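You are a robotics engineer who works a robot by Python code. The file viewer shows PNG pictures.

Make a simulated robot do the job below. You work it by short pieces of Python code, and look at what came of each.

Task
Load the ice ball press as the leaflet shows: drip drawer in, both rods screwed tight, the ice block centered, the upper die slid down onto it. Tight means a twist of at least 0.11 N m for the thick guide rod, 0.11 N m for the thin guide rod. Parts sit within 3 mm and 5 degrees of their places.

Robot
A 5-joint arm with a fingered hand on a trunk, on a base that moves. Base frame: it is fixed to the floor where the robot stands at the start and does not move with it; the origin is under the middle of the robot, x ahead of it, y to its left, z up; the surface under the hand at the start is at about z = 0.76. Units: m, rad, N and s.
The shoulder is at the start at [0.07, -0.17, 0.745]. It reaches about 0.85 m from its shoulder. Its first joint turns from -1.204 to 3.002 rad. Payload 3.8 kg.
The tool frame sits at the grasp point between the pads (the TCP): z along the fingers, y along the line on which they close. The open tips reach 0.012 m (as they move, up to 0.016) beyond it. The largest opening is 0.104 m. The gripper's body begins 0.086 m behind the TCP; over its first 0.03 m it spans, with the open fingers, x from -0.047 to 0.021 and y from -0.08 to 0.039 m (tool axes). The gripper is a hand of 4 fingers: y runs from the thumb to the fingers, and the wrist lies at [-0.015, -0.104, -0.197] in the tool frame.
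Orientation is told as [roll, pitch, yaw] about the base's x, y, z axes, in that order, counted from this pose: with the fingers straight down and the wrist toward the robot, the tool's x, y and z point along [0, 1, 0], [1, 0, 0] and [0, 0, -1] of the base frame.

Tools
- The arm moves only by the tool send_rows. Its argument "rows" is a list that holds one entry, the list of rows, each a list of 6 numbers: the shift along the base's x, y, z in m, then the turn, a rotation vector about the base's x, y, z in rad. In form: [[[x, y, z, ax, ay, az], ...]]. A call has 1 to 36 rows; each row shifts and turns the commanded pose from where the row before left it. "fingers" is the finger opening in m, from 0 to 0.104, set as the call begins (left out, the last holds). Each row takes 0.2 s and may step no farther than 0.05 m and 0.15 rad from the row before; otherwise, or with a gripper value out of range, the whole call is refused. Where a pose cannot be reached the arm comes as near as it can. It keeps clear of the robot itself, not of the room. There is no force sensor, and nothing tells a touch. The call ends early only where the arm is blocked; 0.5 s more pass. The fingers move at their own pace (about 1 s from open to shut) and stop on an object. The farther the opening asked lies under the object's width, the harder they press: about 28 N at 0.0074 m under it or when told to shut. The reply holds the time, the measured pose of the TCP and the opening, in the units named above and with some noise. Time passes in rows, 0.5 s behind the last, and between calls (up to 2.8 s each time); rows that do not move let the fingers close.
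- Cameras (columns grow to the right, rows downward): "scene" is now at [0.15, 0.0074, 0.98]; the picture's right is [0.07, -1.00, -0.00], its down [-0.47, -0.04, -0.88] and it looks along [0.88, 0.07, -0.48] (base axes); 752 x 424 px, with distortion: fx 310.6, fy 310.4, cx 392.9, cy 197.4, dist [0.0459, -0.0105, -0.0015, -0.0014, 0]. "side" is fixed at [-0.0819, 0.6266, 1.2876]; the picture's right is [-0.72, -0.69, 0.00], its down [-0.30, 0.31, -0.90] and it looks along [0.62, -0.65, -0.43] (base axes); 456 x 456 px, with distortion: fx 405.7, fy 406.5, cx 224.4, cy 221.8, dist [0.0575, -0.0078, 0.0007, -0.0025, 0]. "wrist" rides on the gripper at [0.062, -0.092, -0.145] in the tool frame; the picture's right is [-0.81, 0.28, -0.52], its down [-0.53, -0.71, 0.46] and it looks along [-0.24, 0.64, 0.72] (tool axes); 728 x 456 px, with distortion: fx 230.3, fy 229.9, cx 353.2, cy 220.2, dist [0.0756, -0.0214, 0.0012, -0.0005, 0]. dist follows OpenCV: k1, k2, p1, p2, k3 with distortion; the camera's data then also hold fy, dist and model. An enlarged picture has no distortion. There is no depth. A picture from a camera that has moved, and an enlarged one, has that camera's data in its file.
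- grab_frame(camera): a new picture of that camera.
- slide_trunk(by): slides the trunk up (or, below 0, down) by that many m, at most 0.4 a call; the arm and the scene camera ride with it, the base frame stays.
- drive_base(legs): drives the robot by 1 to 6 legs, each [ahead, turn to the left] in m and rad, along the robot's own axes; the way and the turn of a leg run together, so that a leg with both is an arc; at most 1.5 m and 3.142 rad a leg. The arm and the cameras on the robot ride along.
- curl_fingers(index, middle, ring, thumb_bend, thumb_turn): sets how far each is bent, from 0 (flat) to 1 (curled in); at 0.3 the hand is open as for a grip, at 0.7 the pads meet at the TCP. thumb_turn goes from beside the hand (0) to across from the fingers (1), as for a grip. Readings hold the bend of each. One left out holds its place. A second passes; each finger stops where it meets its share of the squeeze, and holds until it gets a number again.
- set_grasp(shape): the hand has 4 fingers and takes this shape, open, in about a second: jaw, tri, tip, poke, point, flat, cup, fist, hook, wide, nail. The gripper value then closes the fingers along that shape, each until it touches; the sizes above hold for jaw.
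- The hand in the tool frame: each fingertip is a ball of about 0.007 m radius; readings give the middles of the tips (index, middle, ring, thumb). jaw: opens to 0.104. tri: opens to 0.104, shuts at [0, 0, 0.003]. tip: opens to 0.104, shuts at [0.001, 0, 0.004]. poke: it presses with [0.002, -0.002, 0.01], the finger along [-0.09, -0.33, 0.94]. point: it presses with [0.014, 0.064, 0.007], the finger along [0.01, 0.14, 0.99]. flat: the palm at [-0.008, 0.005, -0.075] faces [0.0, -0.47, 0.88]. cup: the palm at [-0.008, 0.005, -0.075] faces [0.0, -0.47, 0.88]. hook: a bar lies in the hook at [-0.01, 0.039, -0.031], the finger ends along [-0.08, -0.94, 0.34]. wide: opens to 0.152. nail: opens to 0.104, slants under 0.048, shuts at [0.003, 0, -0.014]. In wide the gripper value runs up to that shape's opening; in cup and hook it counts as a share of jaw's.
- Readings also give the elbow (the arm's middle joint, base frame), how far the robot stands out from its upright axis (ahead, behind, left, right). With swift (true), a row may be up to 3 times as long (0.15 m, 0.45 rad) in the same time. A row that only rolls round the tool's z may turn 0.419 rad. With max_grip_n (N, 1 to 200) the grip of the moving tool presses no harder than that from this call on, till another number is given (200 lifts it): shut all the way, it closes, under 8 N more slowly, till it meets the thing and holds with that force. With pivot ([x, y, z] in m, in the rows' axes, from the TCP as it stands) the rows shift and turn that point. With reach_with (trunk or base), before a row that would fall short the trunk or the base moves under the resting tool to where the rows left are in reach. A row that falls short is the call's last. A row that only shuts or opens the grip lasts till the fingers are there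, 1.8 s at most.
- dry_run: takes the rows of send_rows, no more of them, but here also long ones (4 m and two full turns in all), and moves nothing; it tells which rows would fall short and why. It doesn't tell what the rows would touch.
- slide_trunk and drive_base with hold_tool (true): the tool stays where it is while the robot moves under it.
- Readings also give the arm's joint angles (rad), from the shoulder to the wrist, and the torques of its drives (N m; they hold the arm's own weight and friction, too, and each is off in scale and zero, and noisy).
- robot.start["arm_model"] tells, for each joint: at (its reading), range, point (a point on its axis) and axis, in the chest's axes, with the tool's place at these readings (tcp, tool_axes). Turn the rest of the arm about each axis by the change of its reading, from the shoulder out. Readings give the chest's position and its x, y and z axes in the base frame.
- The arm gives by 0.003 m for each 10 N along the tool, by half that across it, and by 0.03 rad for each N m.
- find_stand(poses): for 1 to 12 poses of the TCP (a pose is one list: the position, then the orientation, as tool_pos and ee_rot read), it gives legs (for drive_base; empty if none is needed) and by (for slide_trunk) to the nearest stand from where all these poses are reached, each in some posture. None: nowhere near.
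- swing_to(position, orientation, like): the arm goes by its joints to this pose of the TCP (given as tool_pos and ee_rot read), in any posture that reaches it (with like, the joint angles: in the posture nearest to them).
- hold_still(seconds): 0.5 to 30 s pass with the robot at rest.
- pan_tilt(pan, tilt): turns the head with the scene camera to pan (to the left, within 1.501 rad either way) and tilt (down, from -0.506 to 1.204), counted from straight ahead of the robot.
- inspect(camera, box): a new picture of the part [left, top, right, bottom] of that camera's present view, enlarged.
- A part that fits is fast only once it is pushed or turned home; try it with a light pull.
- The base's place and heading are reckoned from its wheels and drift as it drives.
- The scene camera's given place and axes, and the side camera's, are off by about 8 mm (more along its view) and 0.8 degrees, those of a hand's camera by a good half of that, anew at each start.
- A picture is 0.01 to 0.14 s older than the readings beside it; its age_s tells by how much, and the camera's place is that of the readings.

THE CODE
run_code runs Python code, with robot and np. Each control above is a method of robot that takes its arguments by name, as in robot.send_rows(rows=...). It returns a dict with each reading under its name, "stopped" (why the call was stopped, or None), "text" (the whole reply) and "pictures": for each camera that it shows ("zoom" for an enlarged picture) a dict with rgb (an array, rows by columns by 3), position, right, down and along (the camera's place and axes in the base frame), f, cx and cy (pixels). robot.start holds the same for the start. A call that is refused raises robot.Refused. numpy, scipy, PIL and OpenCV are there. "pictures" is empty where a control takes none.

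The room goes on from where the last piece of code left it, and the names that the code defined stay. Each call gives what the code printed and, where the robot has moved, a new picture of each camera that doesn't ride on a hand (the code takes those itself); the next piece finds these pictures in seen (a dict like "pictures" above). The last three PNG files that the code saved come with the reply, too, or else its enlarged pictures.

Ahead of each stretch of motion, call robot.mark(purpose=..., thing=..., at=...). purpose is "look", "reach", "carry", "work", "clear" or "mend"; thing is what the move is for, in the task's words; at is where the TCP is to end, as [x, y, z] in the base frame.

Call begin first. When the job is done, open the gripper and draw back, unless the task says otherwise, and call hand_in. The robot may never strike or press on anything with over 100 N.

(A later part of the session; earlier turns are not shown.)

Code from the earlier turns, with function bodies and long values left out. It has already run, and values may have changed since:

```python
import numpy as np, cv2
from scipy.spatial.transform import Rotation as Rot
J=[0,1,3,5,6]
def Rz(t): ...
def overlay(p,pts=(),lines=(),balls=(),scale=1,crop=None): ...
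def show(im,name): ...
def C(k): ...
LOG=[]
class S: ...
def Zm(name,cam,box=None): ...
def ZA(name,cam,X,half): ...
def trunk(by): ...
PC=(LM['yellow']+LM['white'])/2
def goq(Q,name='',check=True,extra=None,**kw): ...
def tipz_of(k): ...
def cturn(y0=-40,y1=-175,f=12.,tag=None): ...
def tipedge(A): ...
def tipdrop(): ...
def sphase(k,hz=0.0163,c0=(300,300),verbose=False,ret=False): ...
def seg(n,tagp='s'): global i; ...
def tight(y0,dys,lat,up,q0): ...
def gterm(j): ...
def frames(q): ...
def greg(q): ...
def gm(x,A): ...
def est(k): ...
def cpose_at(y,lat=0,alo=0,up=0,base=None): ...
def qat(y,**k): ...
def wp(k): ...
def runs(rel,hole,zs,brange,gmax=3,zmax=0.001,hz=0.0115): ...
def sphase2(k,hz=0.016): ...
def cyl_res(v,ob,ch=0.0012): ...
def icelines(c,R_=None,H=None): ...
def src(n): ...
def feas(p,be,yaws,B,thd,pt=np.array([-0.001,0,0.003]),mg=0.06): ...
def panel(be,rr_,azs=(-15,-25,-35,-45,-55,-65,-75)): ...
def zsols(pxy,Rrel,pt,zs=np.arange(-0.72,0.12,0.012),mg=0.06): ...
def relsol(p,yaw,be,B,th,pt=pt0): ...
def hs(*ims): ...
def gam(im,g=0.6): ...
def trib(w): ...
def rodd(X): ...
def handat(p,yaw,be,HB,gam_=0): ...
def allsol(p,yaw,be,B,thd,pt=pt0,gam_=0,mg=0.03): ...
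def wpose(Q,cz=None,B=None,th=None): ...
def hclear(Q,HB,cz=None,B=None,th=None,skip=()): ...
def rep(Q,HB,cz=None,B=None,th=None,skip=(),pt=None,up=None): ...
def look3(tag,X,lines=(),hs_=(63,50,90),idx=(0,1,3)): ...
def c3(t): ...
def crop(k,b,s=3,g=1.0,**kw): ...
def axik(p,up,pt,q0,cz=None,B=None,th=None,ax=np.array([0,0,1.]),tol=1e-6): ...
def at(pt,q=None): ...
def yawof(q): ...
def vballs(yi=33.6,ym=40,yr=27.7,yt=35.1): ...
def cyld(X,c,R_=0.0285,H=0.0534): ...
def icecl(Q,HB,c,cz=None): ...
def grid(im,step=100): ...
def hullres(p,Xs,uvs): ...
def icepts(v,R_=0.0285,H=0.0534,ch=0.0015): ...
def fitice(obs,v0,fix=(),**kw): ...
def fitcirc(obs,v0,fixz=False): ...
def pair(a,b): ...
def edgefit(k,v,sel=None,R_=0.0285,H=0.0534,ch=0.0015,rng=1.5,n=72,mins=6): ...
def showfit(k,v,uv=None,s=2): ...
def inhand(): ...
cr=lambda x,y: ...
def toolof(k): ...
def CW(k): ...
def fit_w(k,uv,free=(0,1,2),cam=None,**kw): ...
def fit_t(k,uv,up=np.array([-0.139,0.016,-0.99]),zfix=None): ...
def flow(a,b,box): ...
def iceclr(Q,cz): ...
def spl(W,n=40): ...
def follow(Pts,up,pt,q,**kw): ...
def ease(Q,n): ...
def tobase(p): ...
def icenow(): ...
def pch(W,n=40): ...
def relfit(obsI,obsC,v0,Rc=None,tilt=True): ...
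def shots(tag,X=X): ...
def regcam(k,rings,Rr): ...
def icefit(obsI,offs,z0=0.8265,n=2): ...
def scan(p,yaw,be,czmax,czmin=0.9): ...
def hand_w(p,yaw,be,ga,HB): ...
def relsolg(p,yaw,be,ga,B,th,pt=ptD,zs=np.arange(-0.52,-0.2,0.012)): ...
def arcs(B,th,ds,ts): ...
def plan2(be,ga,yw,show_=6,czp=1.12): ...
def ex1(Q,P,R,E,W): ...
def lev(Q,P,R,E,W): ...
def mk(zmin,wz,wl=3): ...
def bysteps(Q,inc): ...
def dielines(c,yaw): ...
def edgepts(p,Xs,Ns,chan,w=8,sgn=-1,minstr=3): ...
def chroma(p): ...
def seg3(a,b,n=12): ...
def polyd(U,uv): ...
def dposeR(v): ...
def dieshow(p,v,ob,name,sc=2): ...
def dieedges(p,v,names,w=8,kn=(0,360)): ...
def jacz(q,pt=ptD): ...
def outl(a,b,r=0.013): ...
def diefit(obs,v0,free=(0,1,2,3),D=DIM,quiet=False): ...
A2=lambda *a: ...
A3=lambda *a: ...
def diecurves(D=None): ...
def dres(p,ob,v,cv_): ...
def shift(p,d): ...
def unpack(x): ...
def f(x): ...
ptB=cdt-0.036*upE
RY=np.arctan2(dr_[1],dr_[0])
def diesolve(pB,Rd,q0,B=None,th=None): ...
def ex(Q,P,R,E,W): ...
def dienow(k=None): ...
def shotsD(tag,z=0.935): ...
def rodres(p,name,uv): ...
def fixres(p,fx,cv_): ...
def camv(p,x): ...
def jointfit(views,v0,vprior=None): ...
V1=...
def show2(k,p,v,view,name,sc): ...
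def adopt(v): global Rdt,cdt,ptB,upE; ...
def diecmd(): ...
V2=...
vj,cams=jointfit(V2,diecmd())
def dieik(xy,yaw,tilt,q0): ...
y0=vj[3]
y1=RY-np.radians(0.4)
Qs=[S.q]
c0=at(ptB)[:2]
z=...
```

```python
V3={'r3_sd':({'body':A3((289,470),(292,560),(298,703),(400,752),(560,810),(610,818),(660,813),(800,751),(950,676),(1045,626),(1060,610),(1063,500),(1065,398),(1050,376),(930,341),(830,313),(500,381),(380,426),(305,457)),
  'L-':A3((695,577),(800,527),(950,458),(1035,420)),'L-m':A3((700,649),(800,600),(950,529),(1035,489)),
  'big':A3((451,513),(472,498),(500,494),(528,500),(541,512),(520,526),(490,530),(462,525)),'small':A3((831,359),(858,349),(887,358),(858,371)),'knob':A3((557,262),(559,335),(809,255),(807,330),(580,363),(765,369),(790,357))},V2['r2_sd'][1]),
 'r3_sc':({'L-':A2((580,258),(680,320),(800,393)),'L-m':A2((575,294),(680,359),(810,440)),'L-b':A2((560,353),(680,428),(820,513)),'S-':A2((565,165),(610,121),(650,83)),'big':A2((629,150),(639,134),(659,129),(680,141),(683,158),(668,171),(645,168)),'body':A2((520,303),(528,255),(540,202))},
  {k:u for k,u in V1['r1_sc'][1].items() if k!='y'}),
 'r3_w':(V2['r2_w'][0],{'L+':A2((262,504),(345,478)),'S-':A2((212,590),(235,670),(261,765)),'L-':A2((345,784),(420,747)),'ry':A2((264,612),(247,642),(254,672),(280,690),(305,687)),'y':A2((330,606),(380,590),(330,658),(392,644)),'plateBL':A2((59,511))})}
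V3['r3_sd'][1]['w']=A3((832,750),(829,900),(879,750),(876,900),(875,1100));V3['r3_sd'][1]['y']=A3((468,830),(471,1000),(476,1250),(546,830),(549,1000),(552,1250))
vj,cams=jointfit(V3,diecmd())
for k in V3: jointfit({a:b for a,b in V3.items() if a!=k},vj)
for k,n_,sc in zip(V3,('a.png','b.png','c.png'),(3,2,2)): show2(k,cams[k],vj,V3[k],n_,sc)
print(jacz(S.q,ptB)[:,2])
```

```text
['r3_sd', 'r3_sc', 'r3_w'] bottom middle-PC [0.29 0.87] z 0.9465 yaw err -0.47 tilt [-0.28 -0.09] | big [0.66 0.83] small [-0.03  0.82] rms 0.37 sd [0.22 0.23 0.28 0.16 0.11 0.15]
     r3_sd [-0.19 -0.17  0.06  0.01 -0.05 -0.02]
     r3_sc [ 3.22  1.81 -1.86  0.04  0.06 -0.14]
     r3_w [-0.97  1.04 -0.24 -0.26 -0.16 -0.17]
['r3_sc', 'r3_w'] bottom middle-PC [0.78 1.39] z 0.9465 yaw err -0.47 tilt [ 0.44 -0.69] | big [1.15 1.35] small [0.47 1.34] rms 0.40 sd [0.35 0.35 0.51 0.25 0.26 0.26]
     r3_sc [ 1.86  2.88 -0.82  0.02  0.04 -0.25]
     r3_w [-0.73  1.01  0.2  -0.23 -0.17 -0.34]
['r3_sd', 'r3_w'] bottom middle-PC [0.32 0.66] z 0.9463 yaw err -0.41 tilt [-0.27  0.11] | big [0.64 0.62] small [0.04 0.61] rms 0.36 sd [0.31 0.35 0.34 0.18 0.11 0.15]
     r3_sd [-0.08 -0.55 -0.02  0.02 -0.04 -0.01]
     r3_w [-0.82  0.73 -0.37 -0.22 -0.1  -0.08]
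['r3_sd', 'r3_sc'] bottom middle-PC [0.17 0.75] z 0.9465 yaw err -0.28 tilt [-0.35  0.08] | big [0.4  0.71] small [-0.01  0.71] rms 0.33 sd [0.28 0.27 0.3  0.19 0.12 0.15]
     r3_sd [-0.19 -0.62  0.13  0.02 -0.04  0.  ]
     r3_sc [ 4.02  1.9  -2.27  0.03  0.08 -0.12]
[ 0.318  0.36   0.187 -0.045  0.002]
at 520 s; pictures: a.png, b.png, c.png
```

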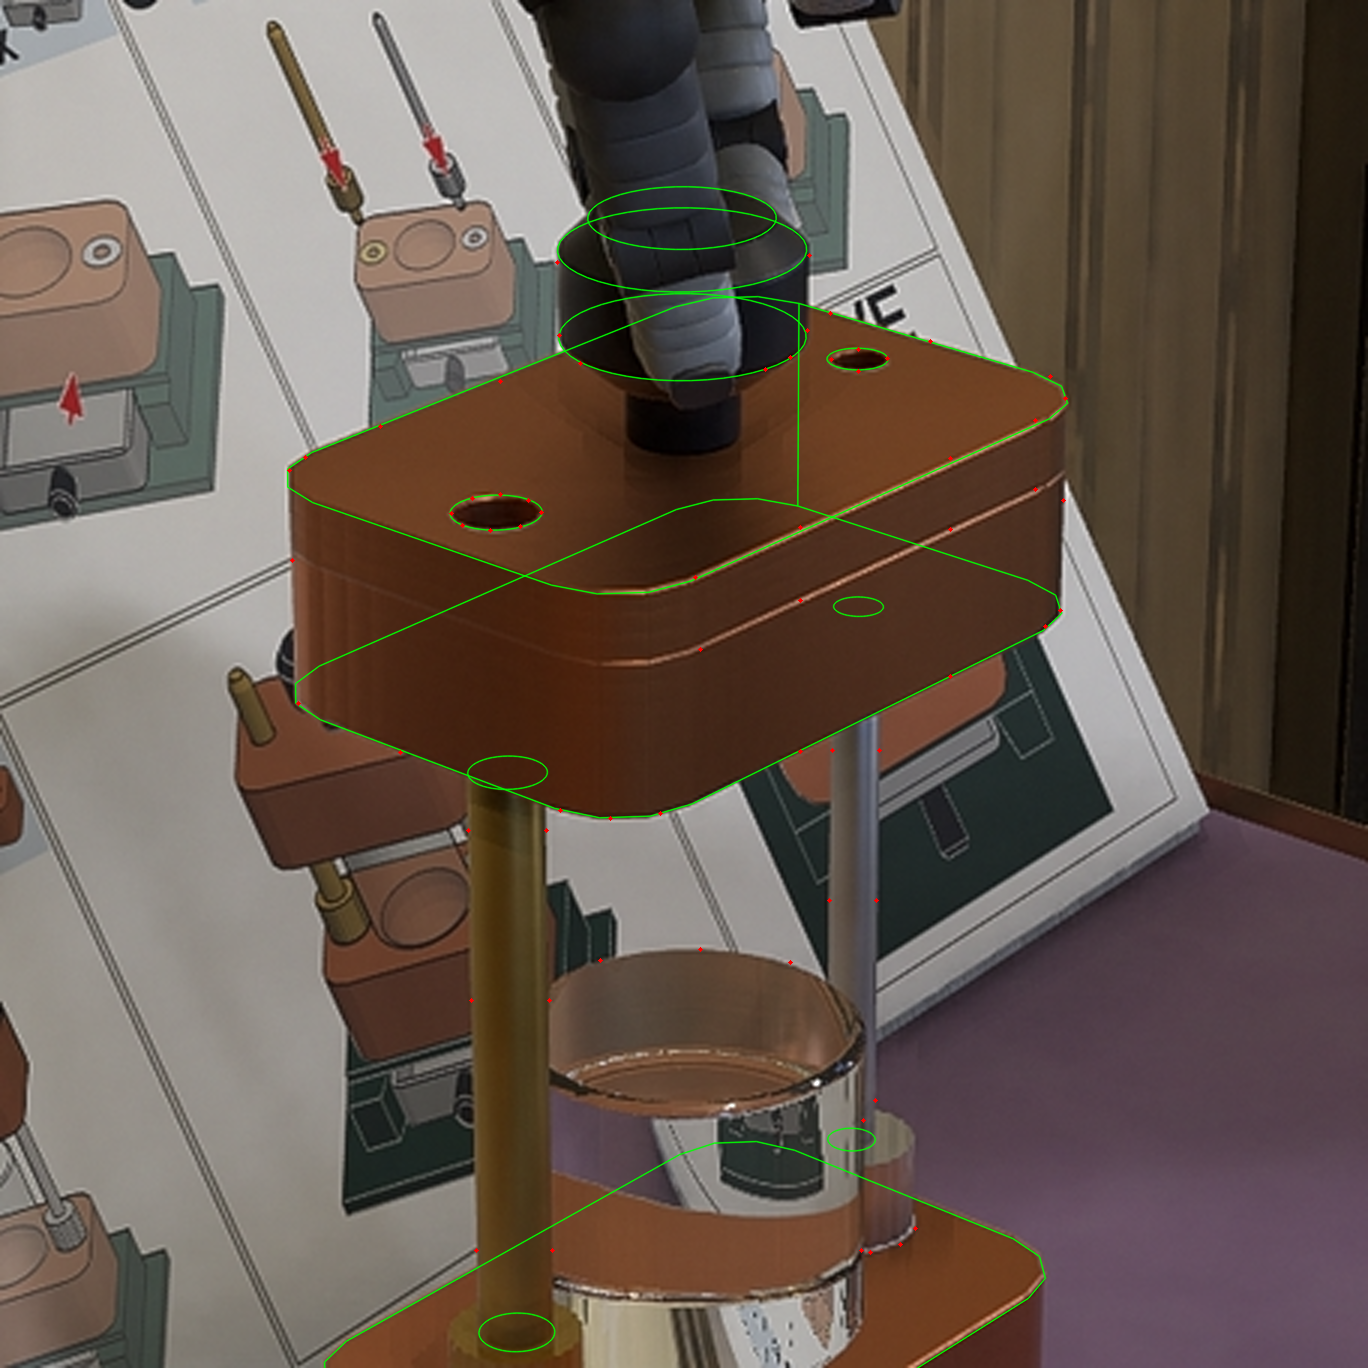

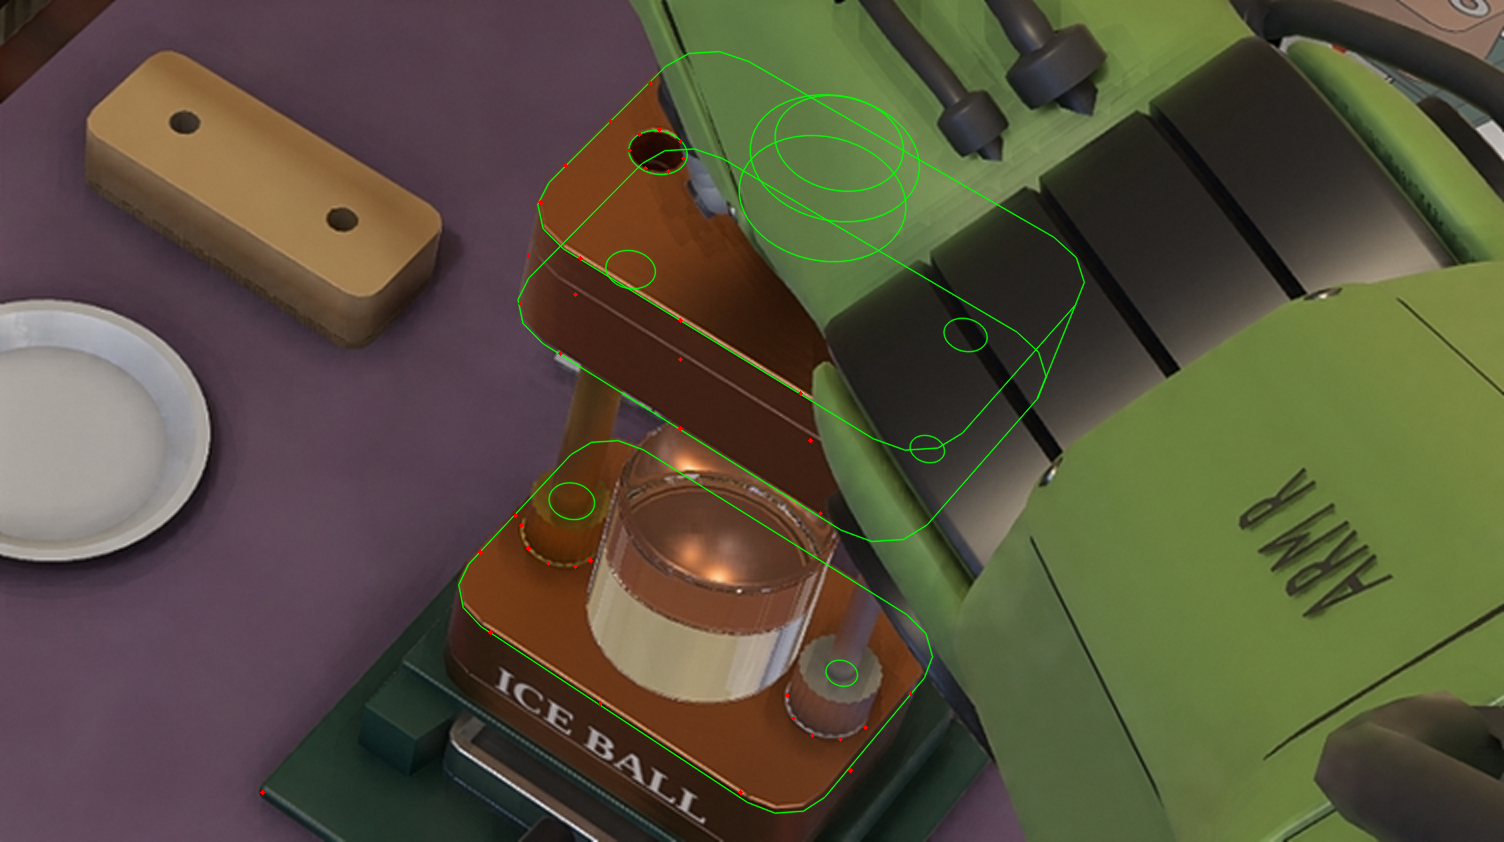

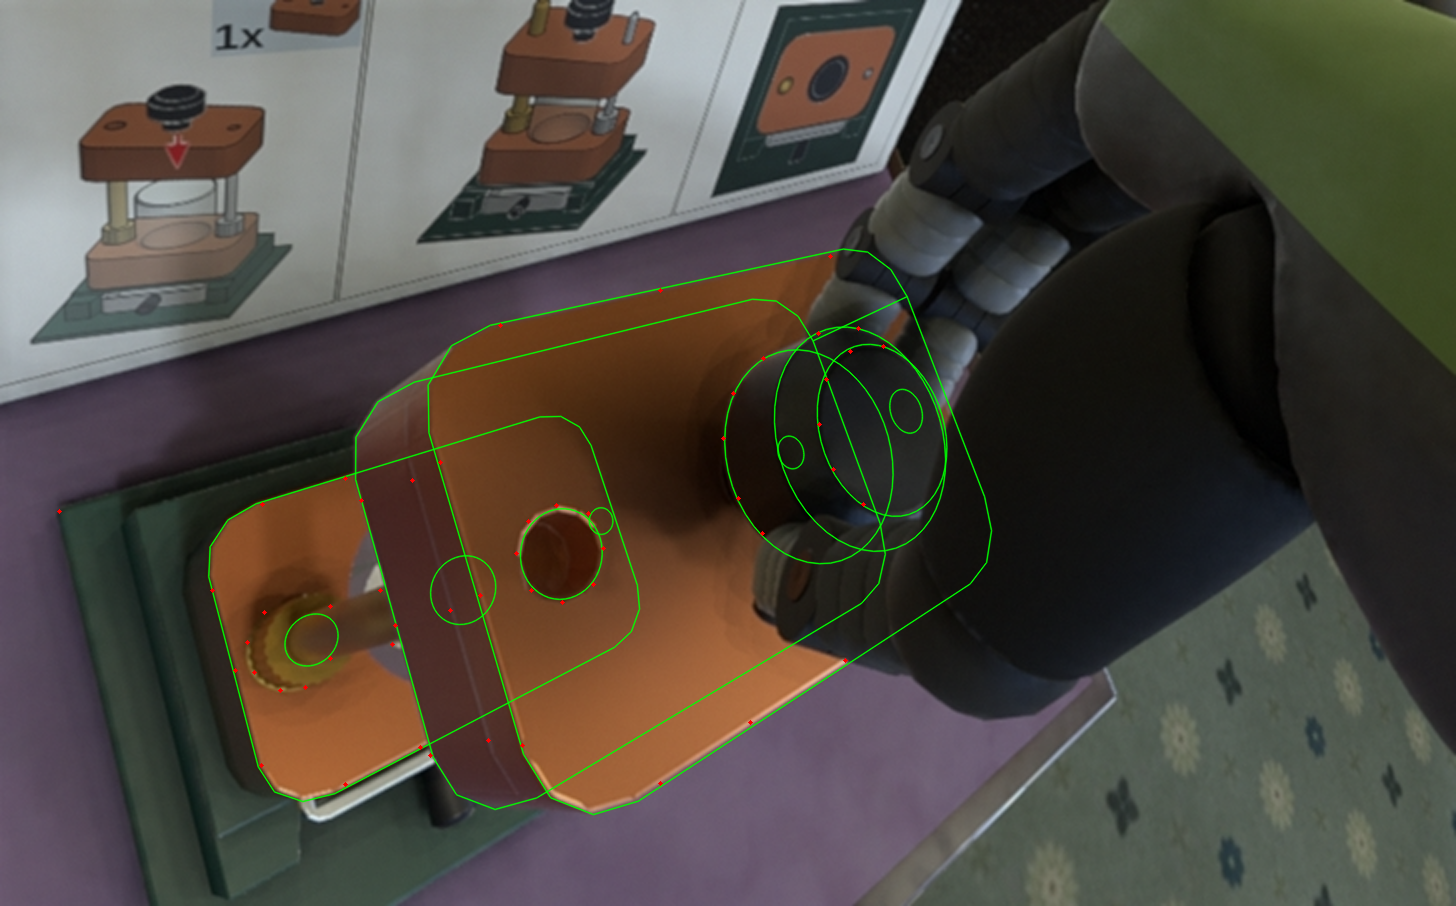

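```python
adopt(vj)
Jz=jacz(S.q,ptB)[:,2];tauH=np.mean([np.array(l['joint torques'])[J] for n,l in LOG[-3:]],0);print(tauH)
def upforce(): t=np.array(S.r['joint torques'])[J];w=np.array([1,1,1.5,4,0]);return -float(((t-tauH)*w*w*Jz).sum()/((w*Jz)**2).sum())
robot.mark(purpose='carry',thing='upper die',at=tobase(at(np.zeros(3))+[0,0,0.880-0.9465]))
def step(dz,tag,prev):
    trunk(dz);print('push back %.1f N'%upforce(),S.r['fingertips'],'die bottom planned %.4f'%at(ptB)[2])
    ZA(tag+'_sd','side',np.array([PC[0],PC[1],0.94]),50);Zm(tag+'_w','wrist',[150,170,490,383])
    dieshow(camv(C(tag+'_sd'),np.array([-0.2,-0.4,0.1,0.01,-0.04,-0.01])),diecmd(),{},'a.png',3)
    show(hs(crop(prev+'_w',(60,100,500,440),2),crop(tag+'_w',(60,100,500,440),2)),'b.png')
step(-0.009,'s1','r3')
```

```text
[12.767 12.04   3.79  -0.513  0.12 ]
t 520.4 tcp [0.455 0.052 1.   ] rpy [ -9.9  -0.3 -44.5] open 0.0237 | cz 1.4560 (1.4592) th 86.06 | meas-cmd [-1.   1.4  0.3] [ 0.12  0.43 -0.13] dq [ 0.008 -0.005 -0.015  0.007  0.001] tau [11.85 12.21  4.01 -0.34  0.07]
push back 0.8 N [[0.0091, 0.0205, 0.0044], [-0.0071, 0.0205, 0.0037], [-0.0248, -0.0044, -0.0653], [0.0017, -0.023, 0.0035]] die bottom planned 0.9375
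at 520 s; pictures: scene, side, a.png, b.png
```

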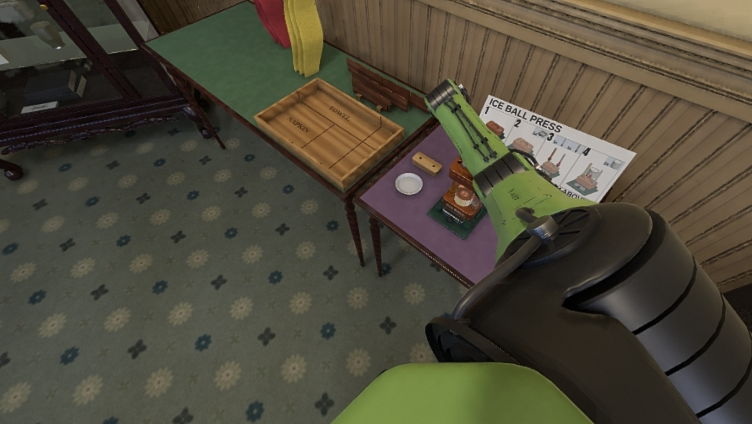

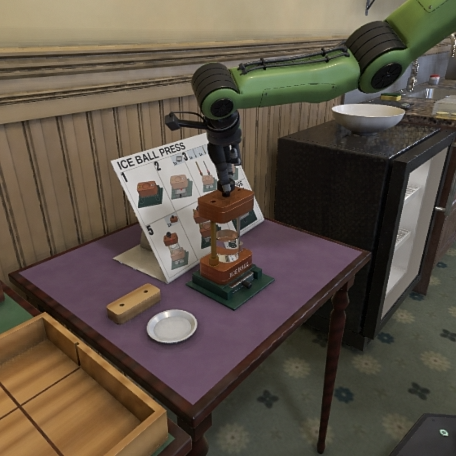

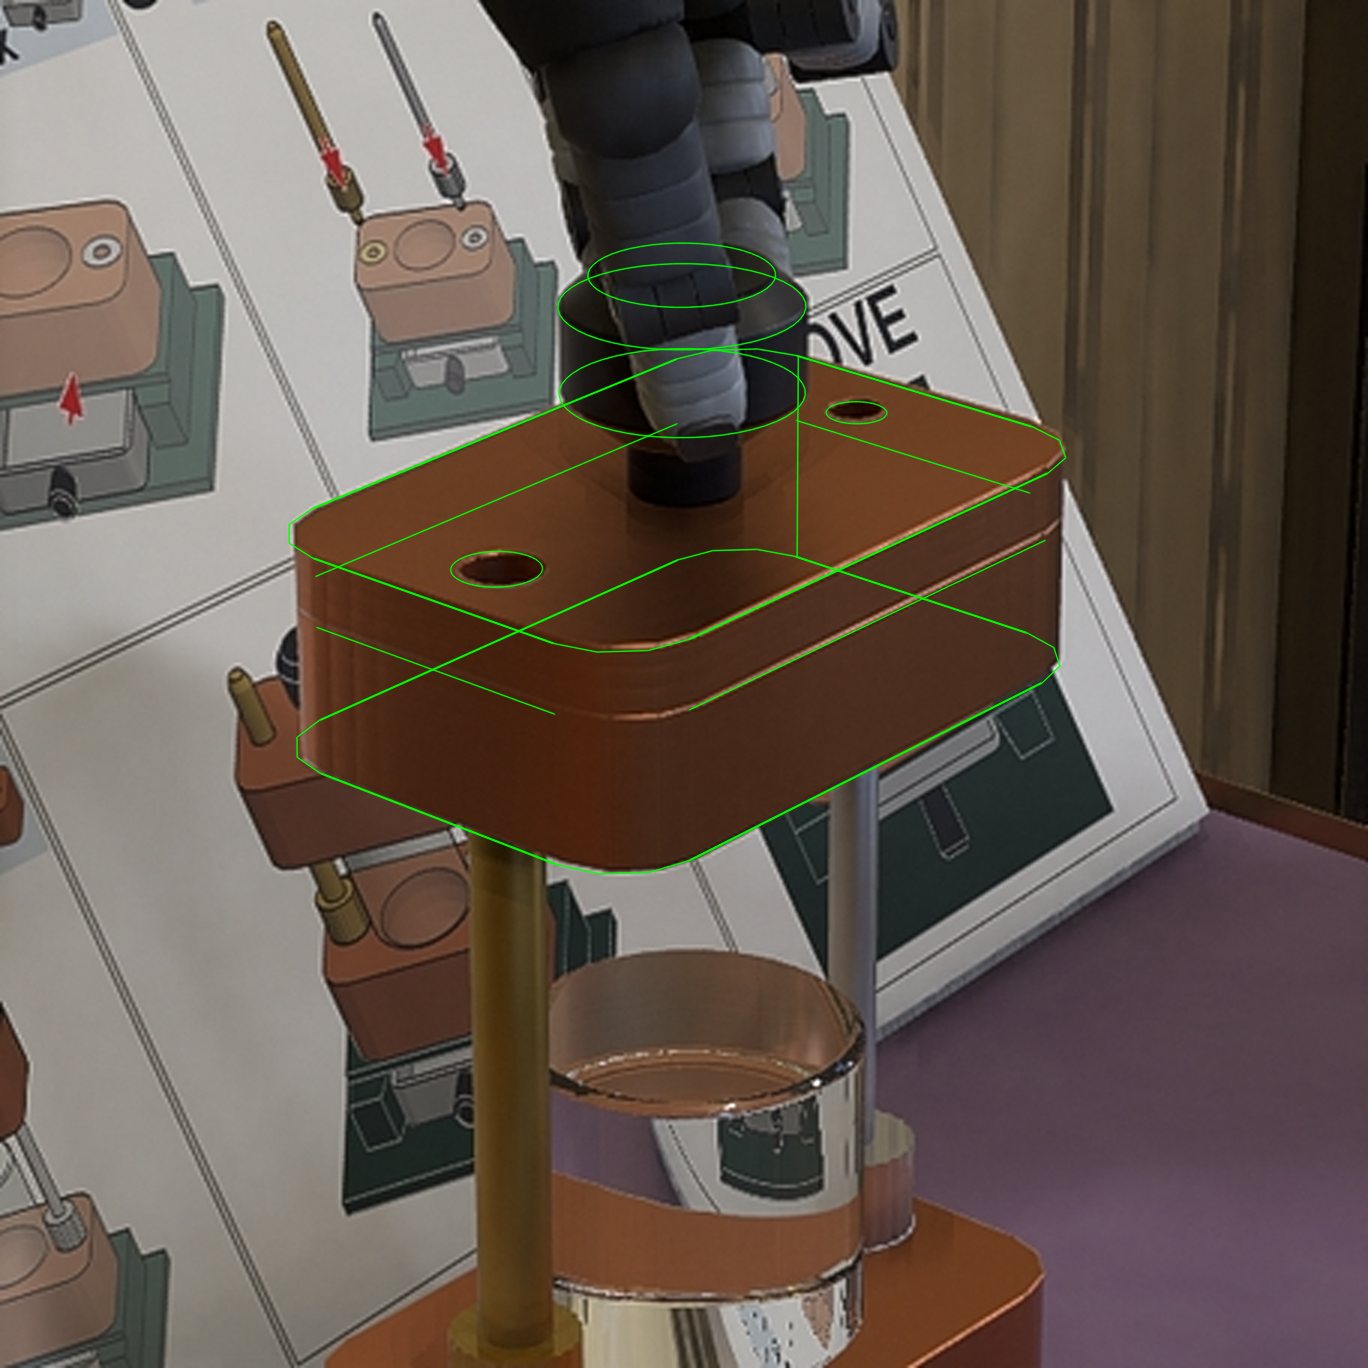

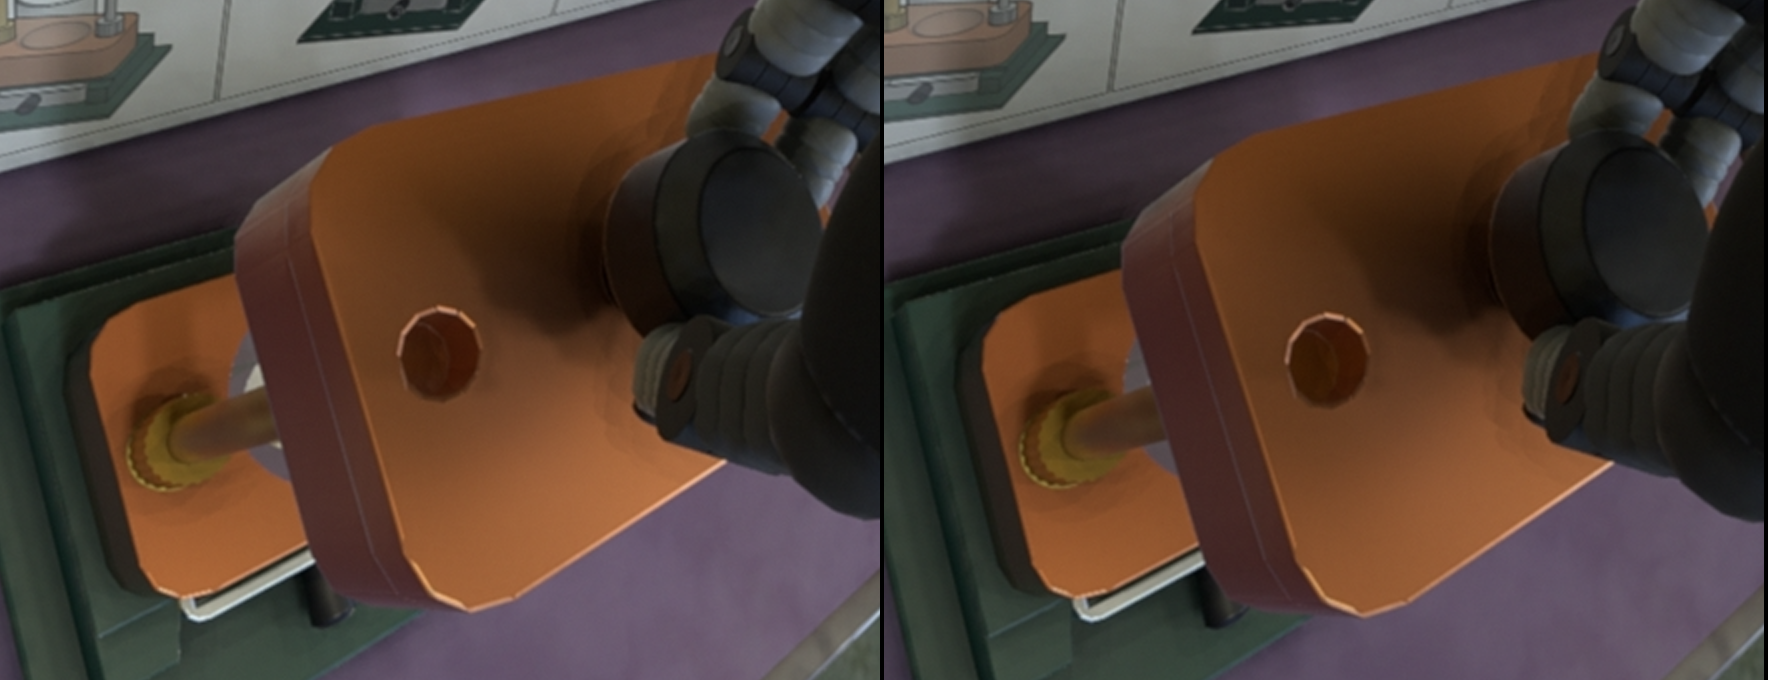

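```python
step(-0.024,'s2','s1')
```

```text
t 521.4 tcp [0.454 0.052 0.976] rpy [ -9.9  -0.3 -44.5] open 0.0238 | cz 1.4320 (1.4334) th 86.07 | meas-cmd [-1.6  0.7  0.1] [ 0.04  0.43 -0.07] dq [ 0.007 -0.003 -0.01  -0.    -0.001] tau [12.86 12.26  4.18 -0.34  0.11]
push back -0.4 N [[0.0091, 0.0205, 0.0044], [-0.0071, 0.0205, 0.0037], [-0.0248, -0.0044, -0.0653], [0.0017, -0.023, 0.0035]] die bottom planned 0.9135
at 521 s; pictures: scene, side, a.png, b.png
```

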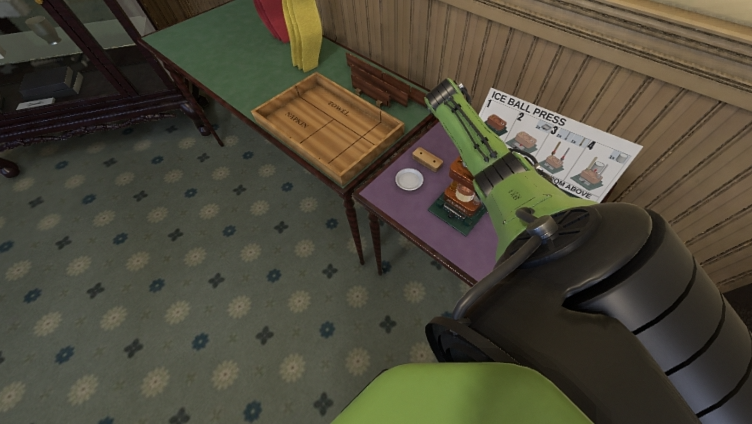

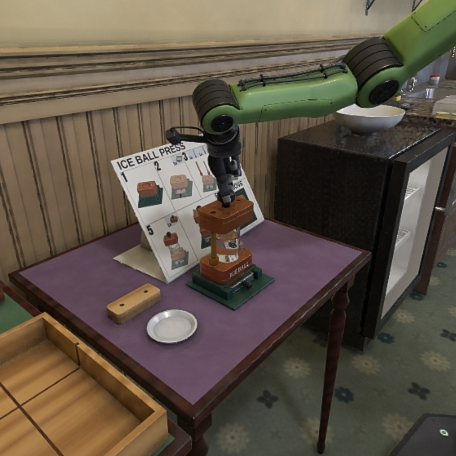

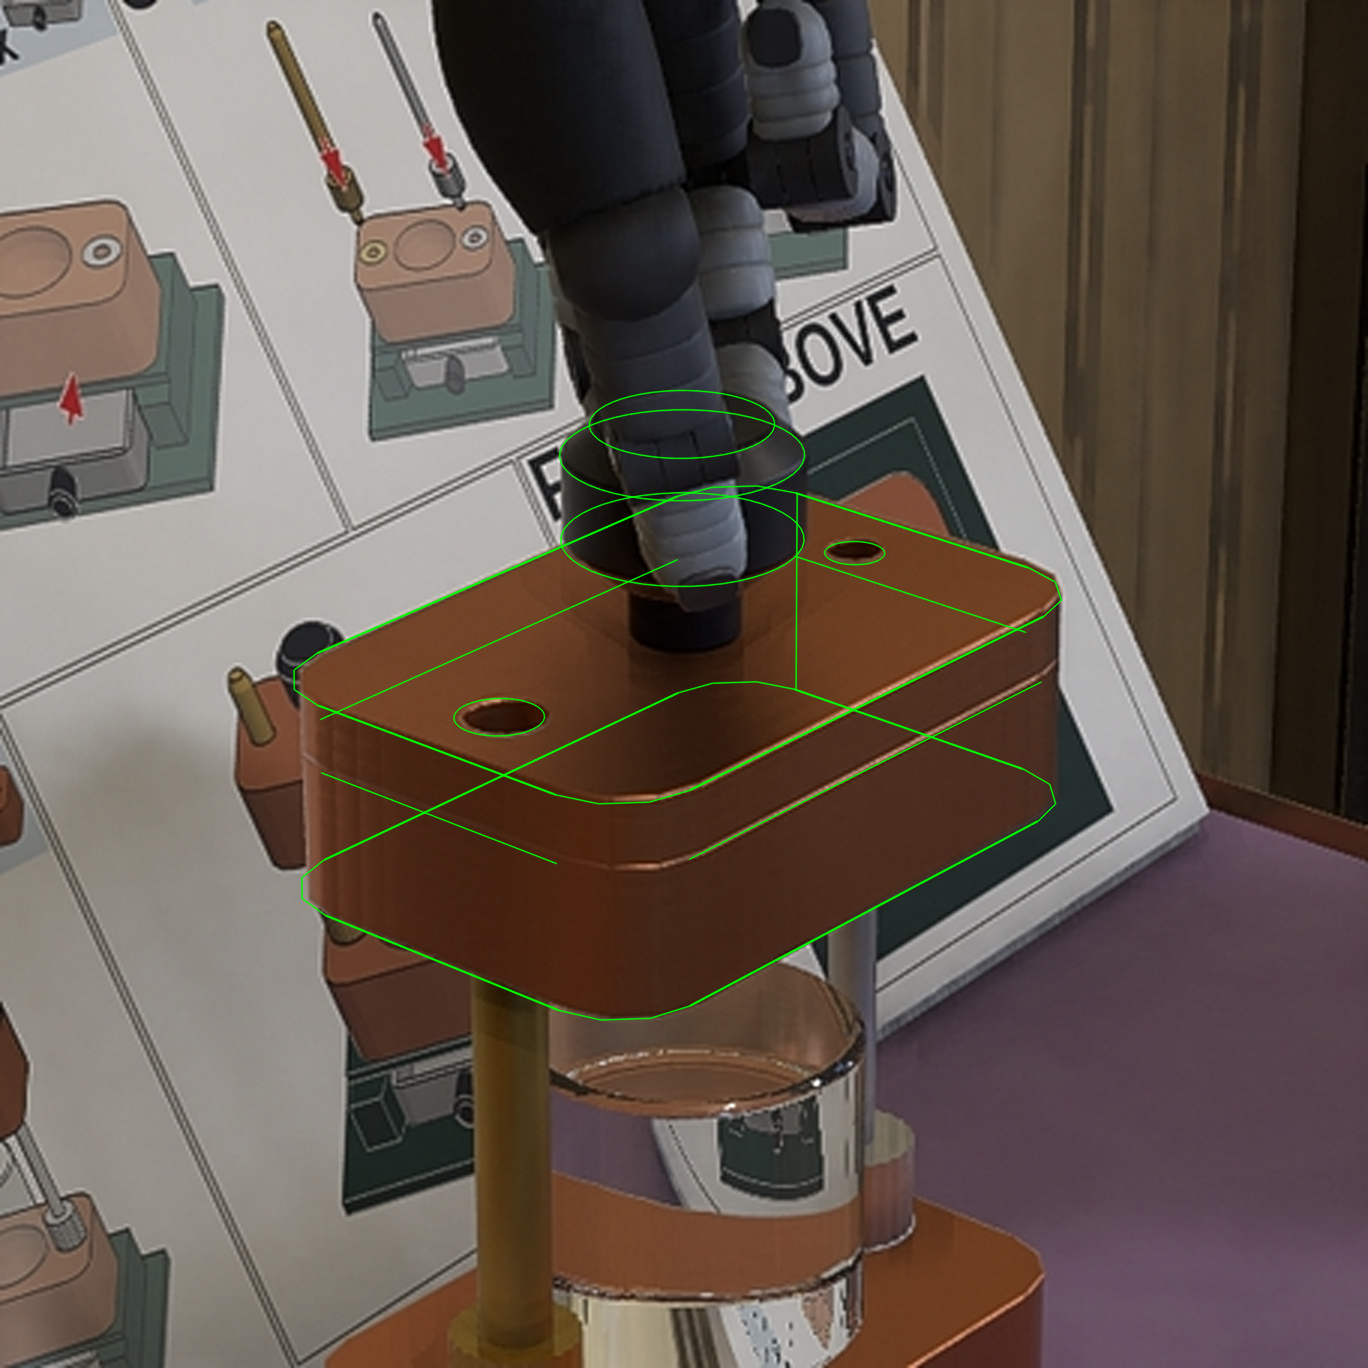

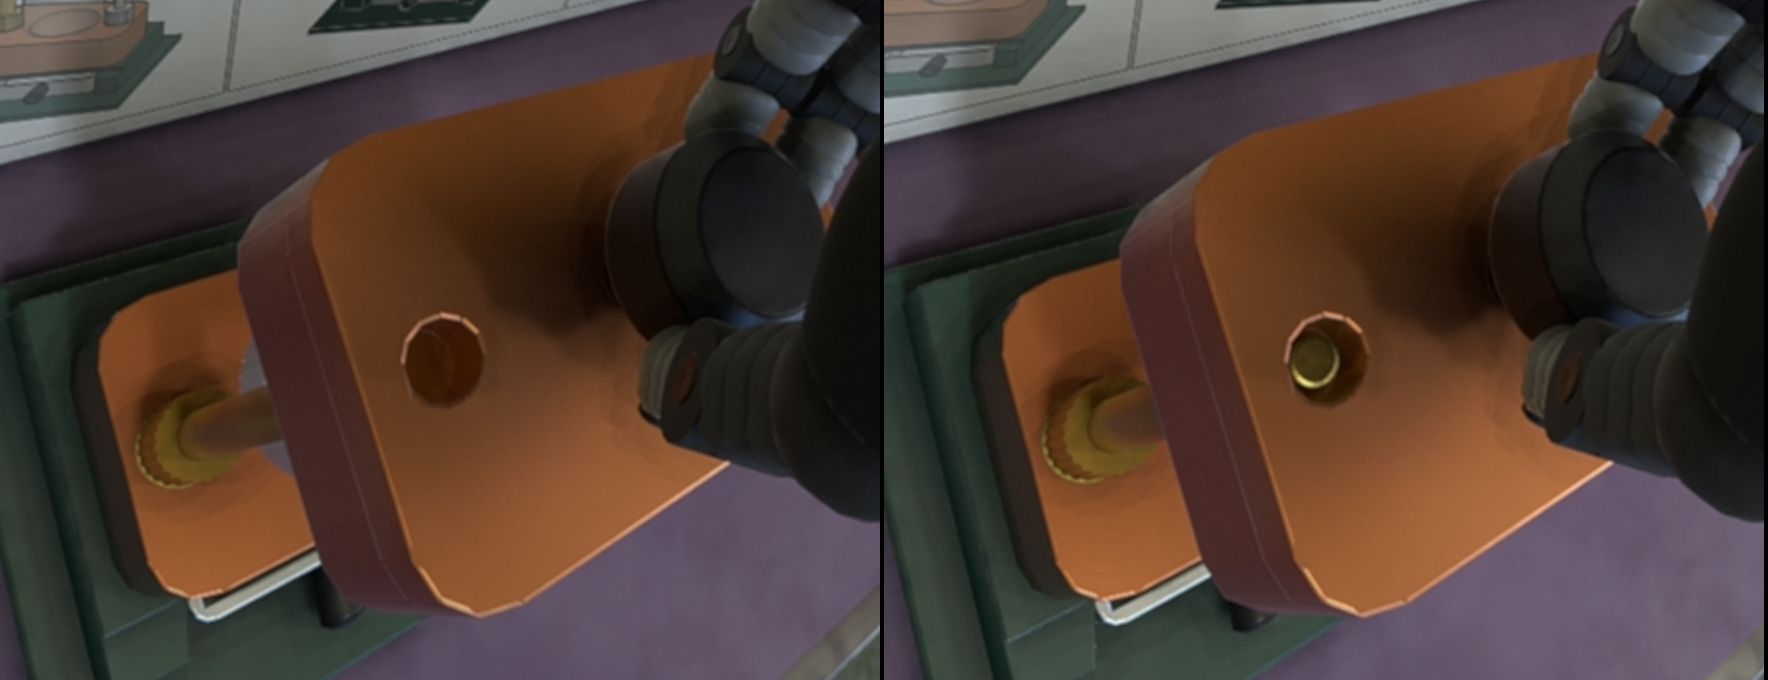

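```python
step(-0.0345,'s3','s2')
ZA('s3_sd2','side',np.array([PC[0],PC[1],0.885]),50);show(overlay(C('s3_sd2'),scale=3),'c.png')
```

```text
t 522.5 tcp [0.455 0.052 0.944] rpy [ -9.8  -0.3 -44.6] open 0.0238 | cz 1.3975 (1.4001) th 86.07 | meas-cmd [-0.8  1.2  2. ] [ 0.17  0.39 -0.24] dq [ 0.008 -0.003 -0.012  0.003 -0.001] tau [11.64 10.63  3.69 -0.03  0.11]
push back 3.7 N [[0.0091, 0.0205, 0.0044], [-0.0071, 0.0205, 0.0037], [-0.0248, -0.0044, -0.0653], [0.0017, -0.023, 0.0035]] die bottom planned 0.8790
at 522 s; pictures: scene, side, a.png, b.png, c.png
```

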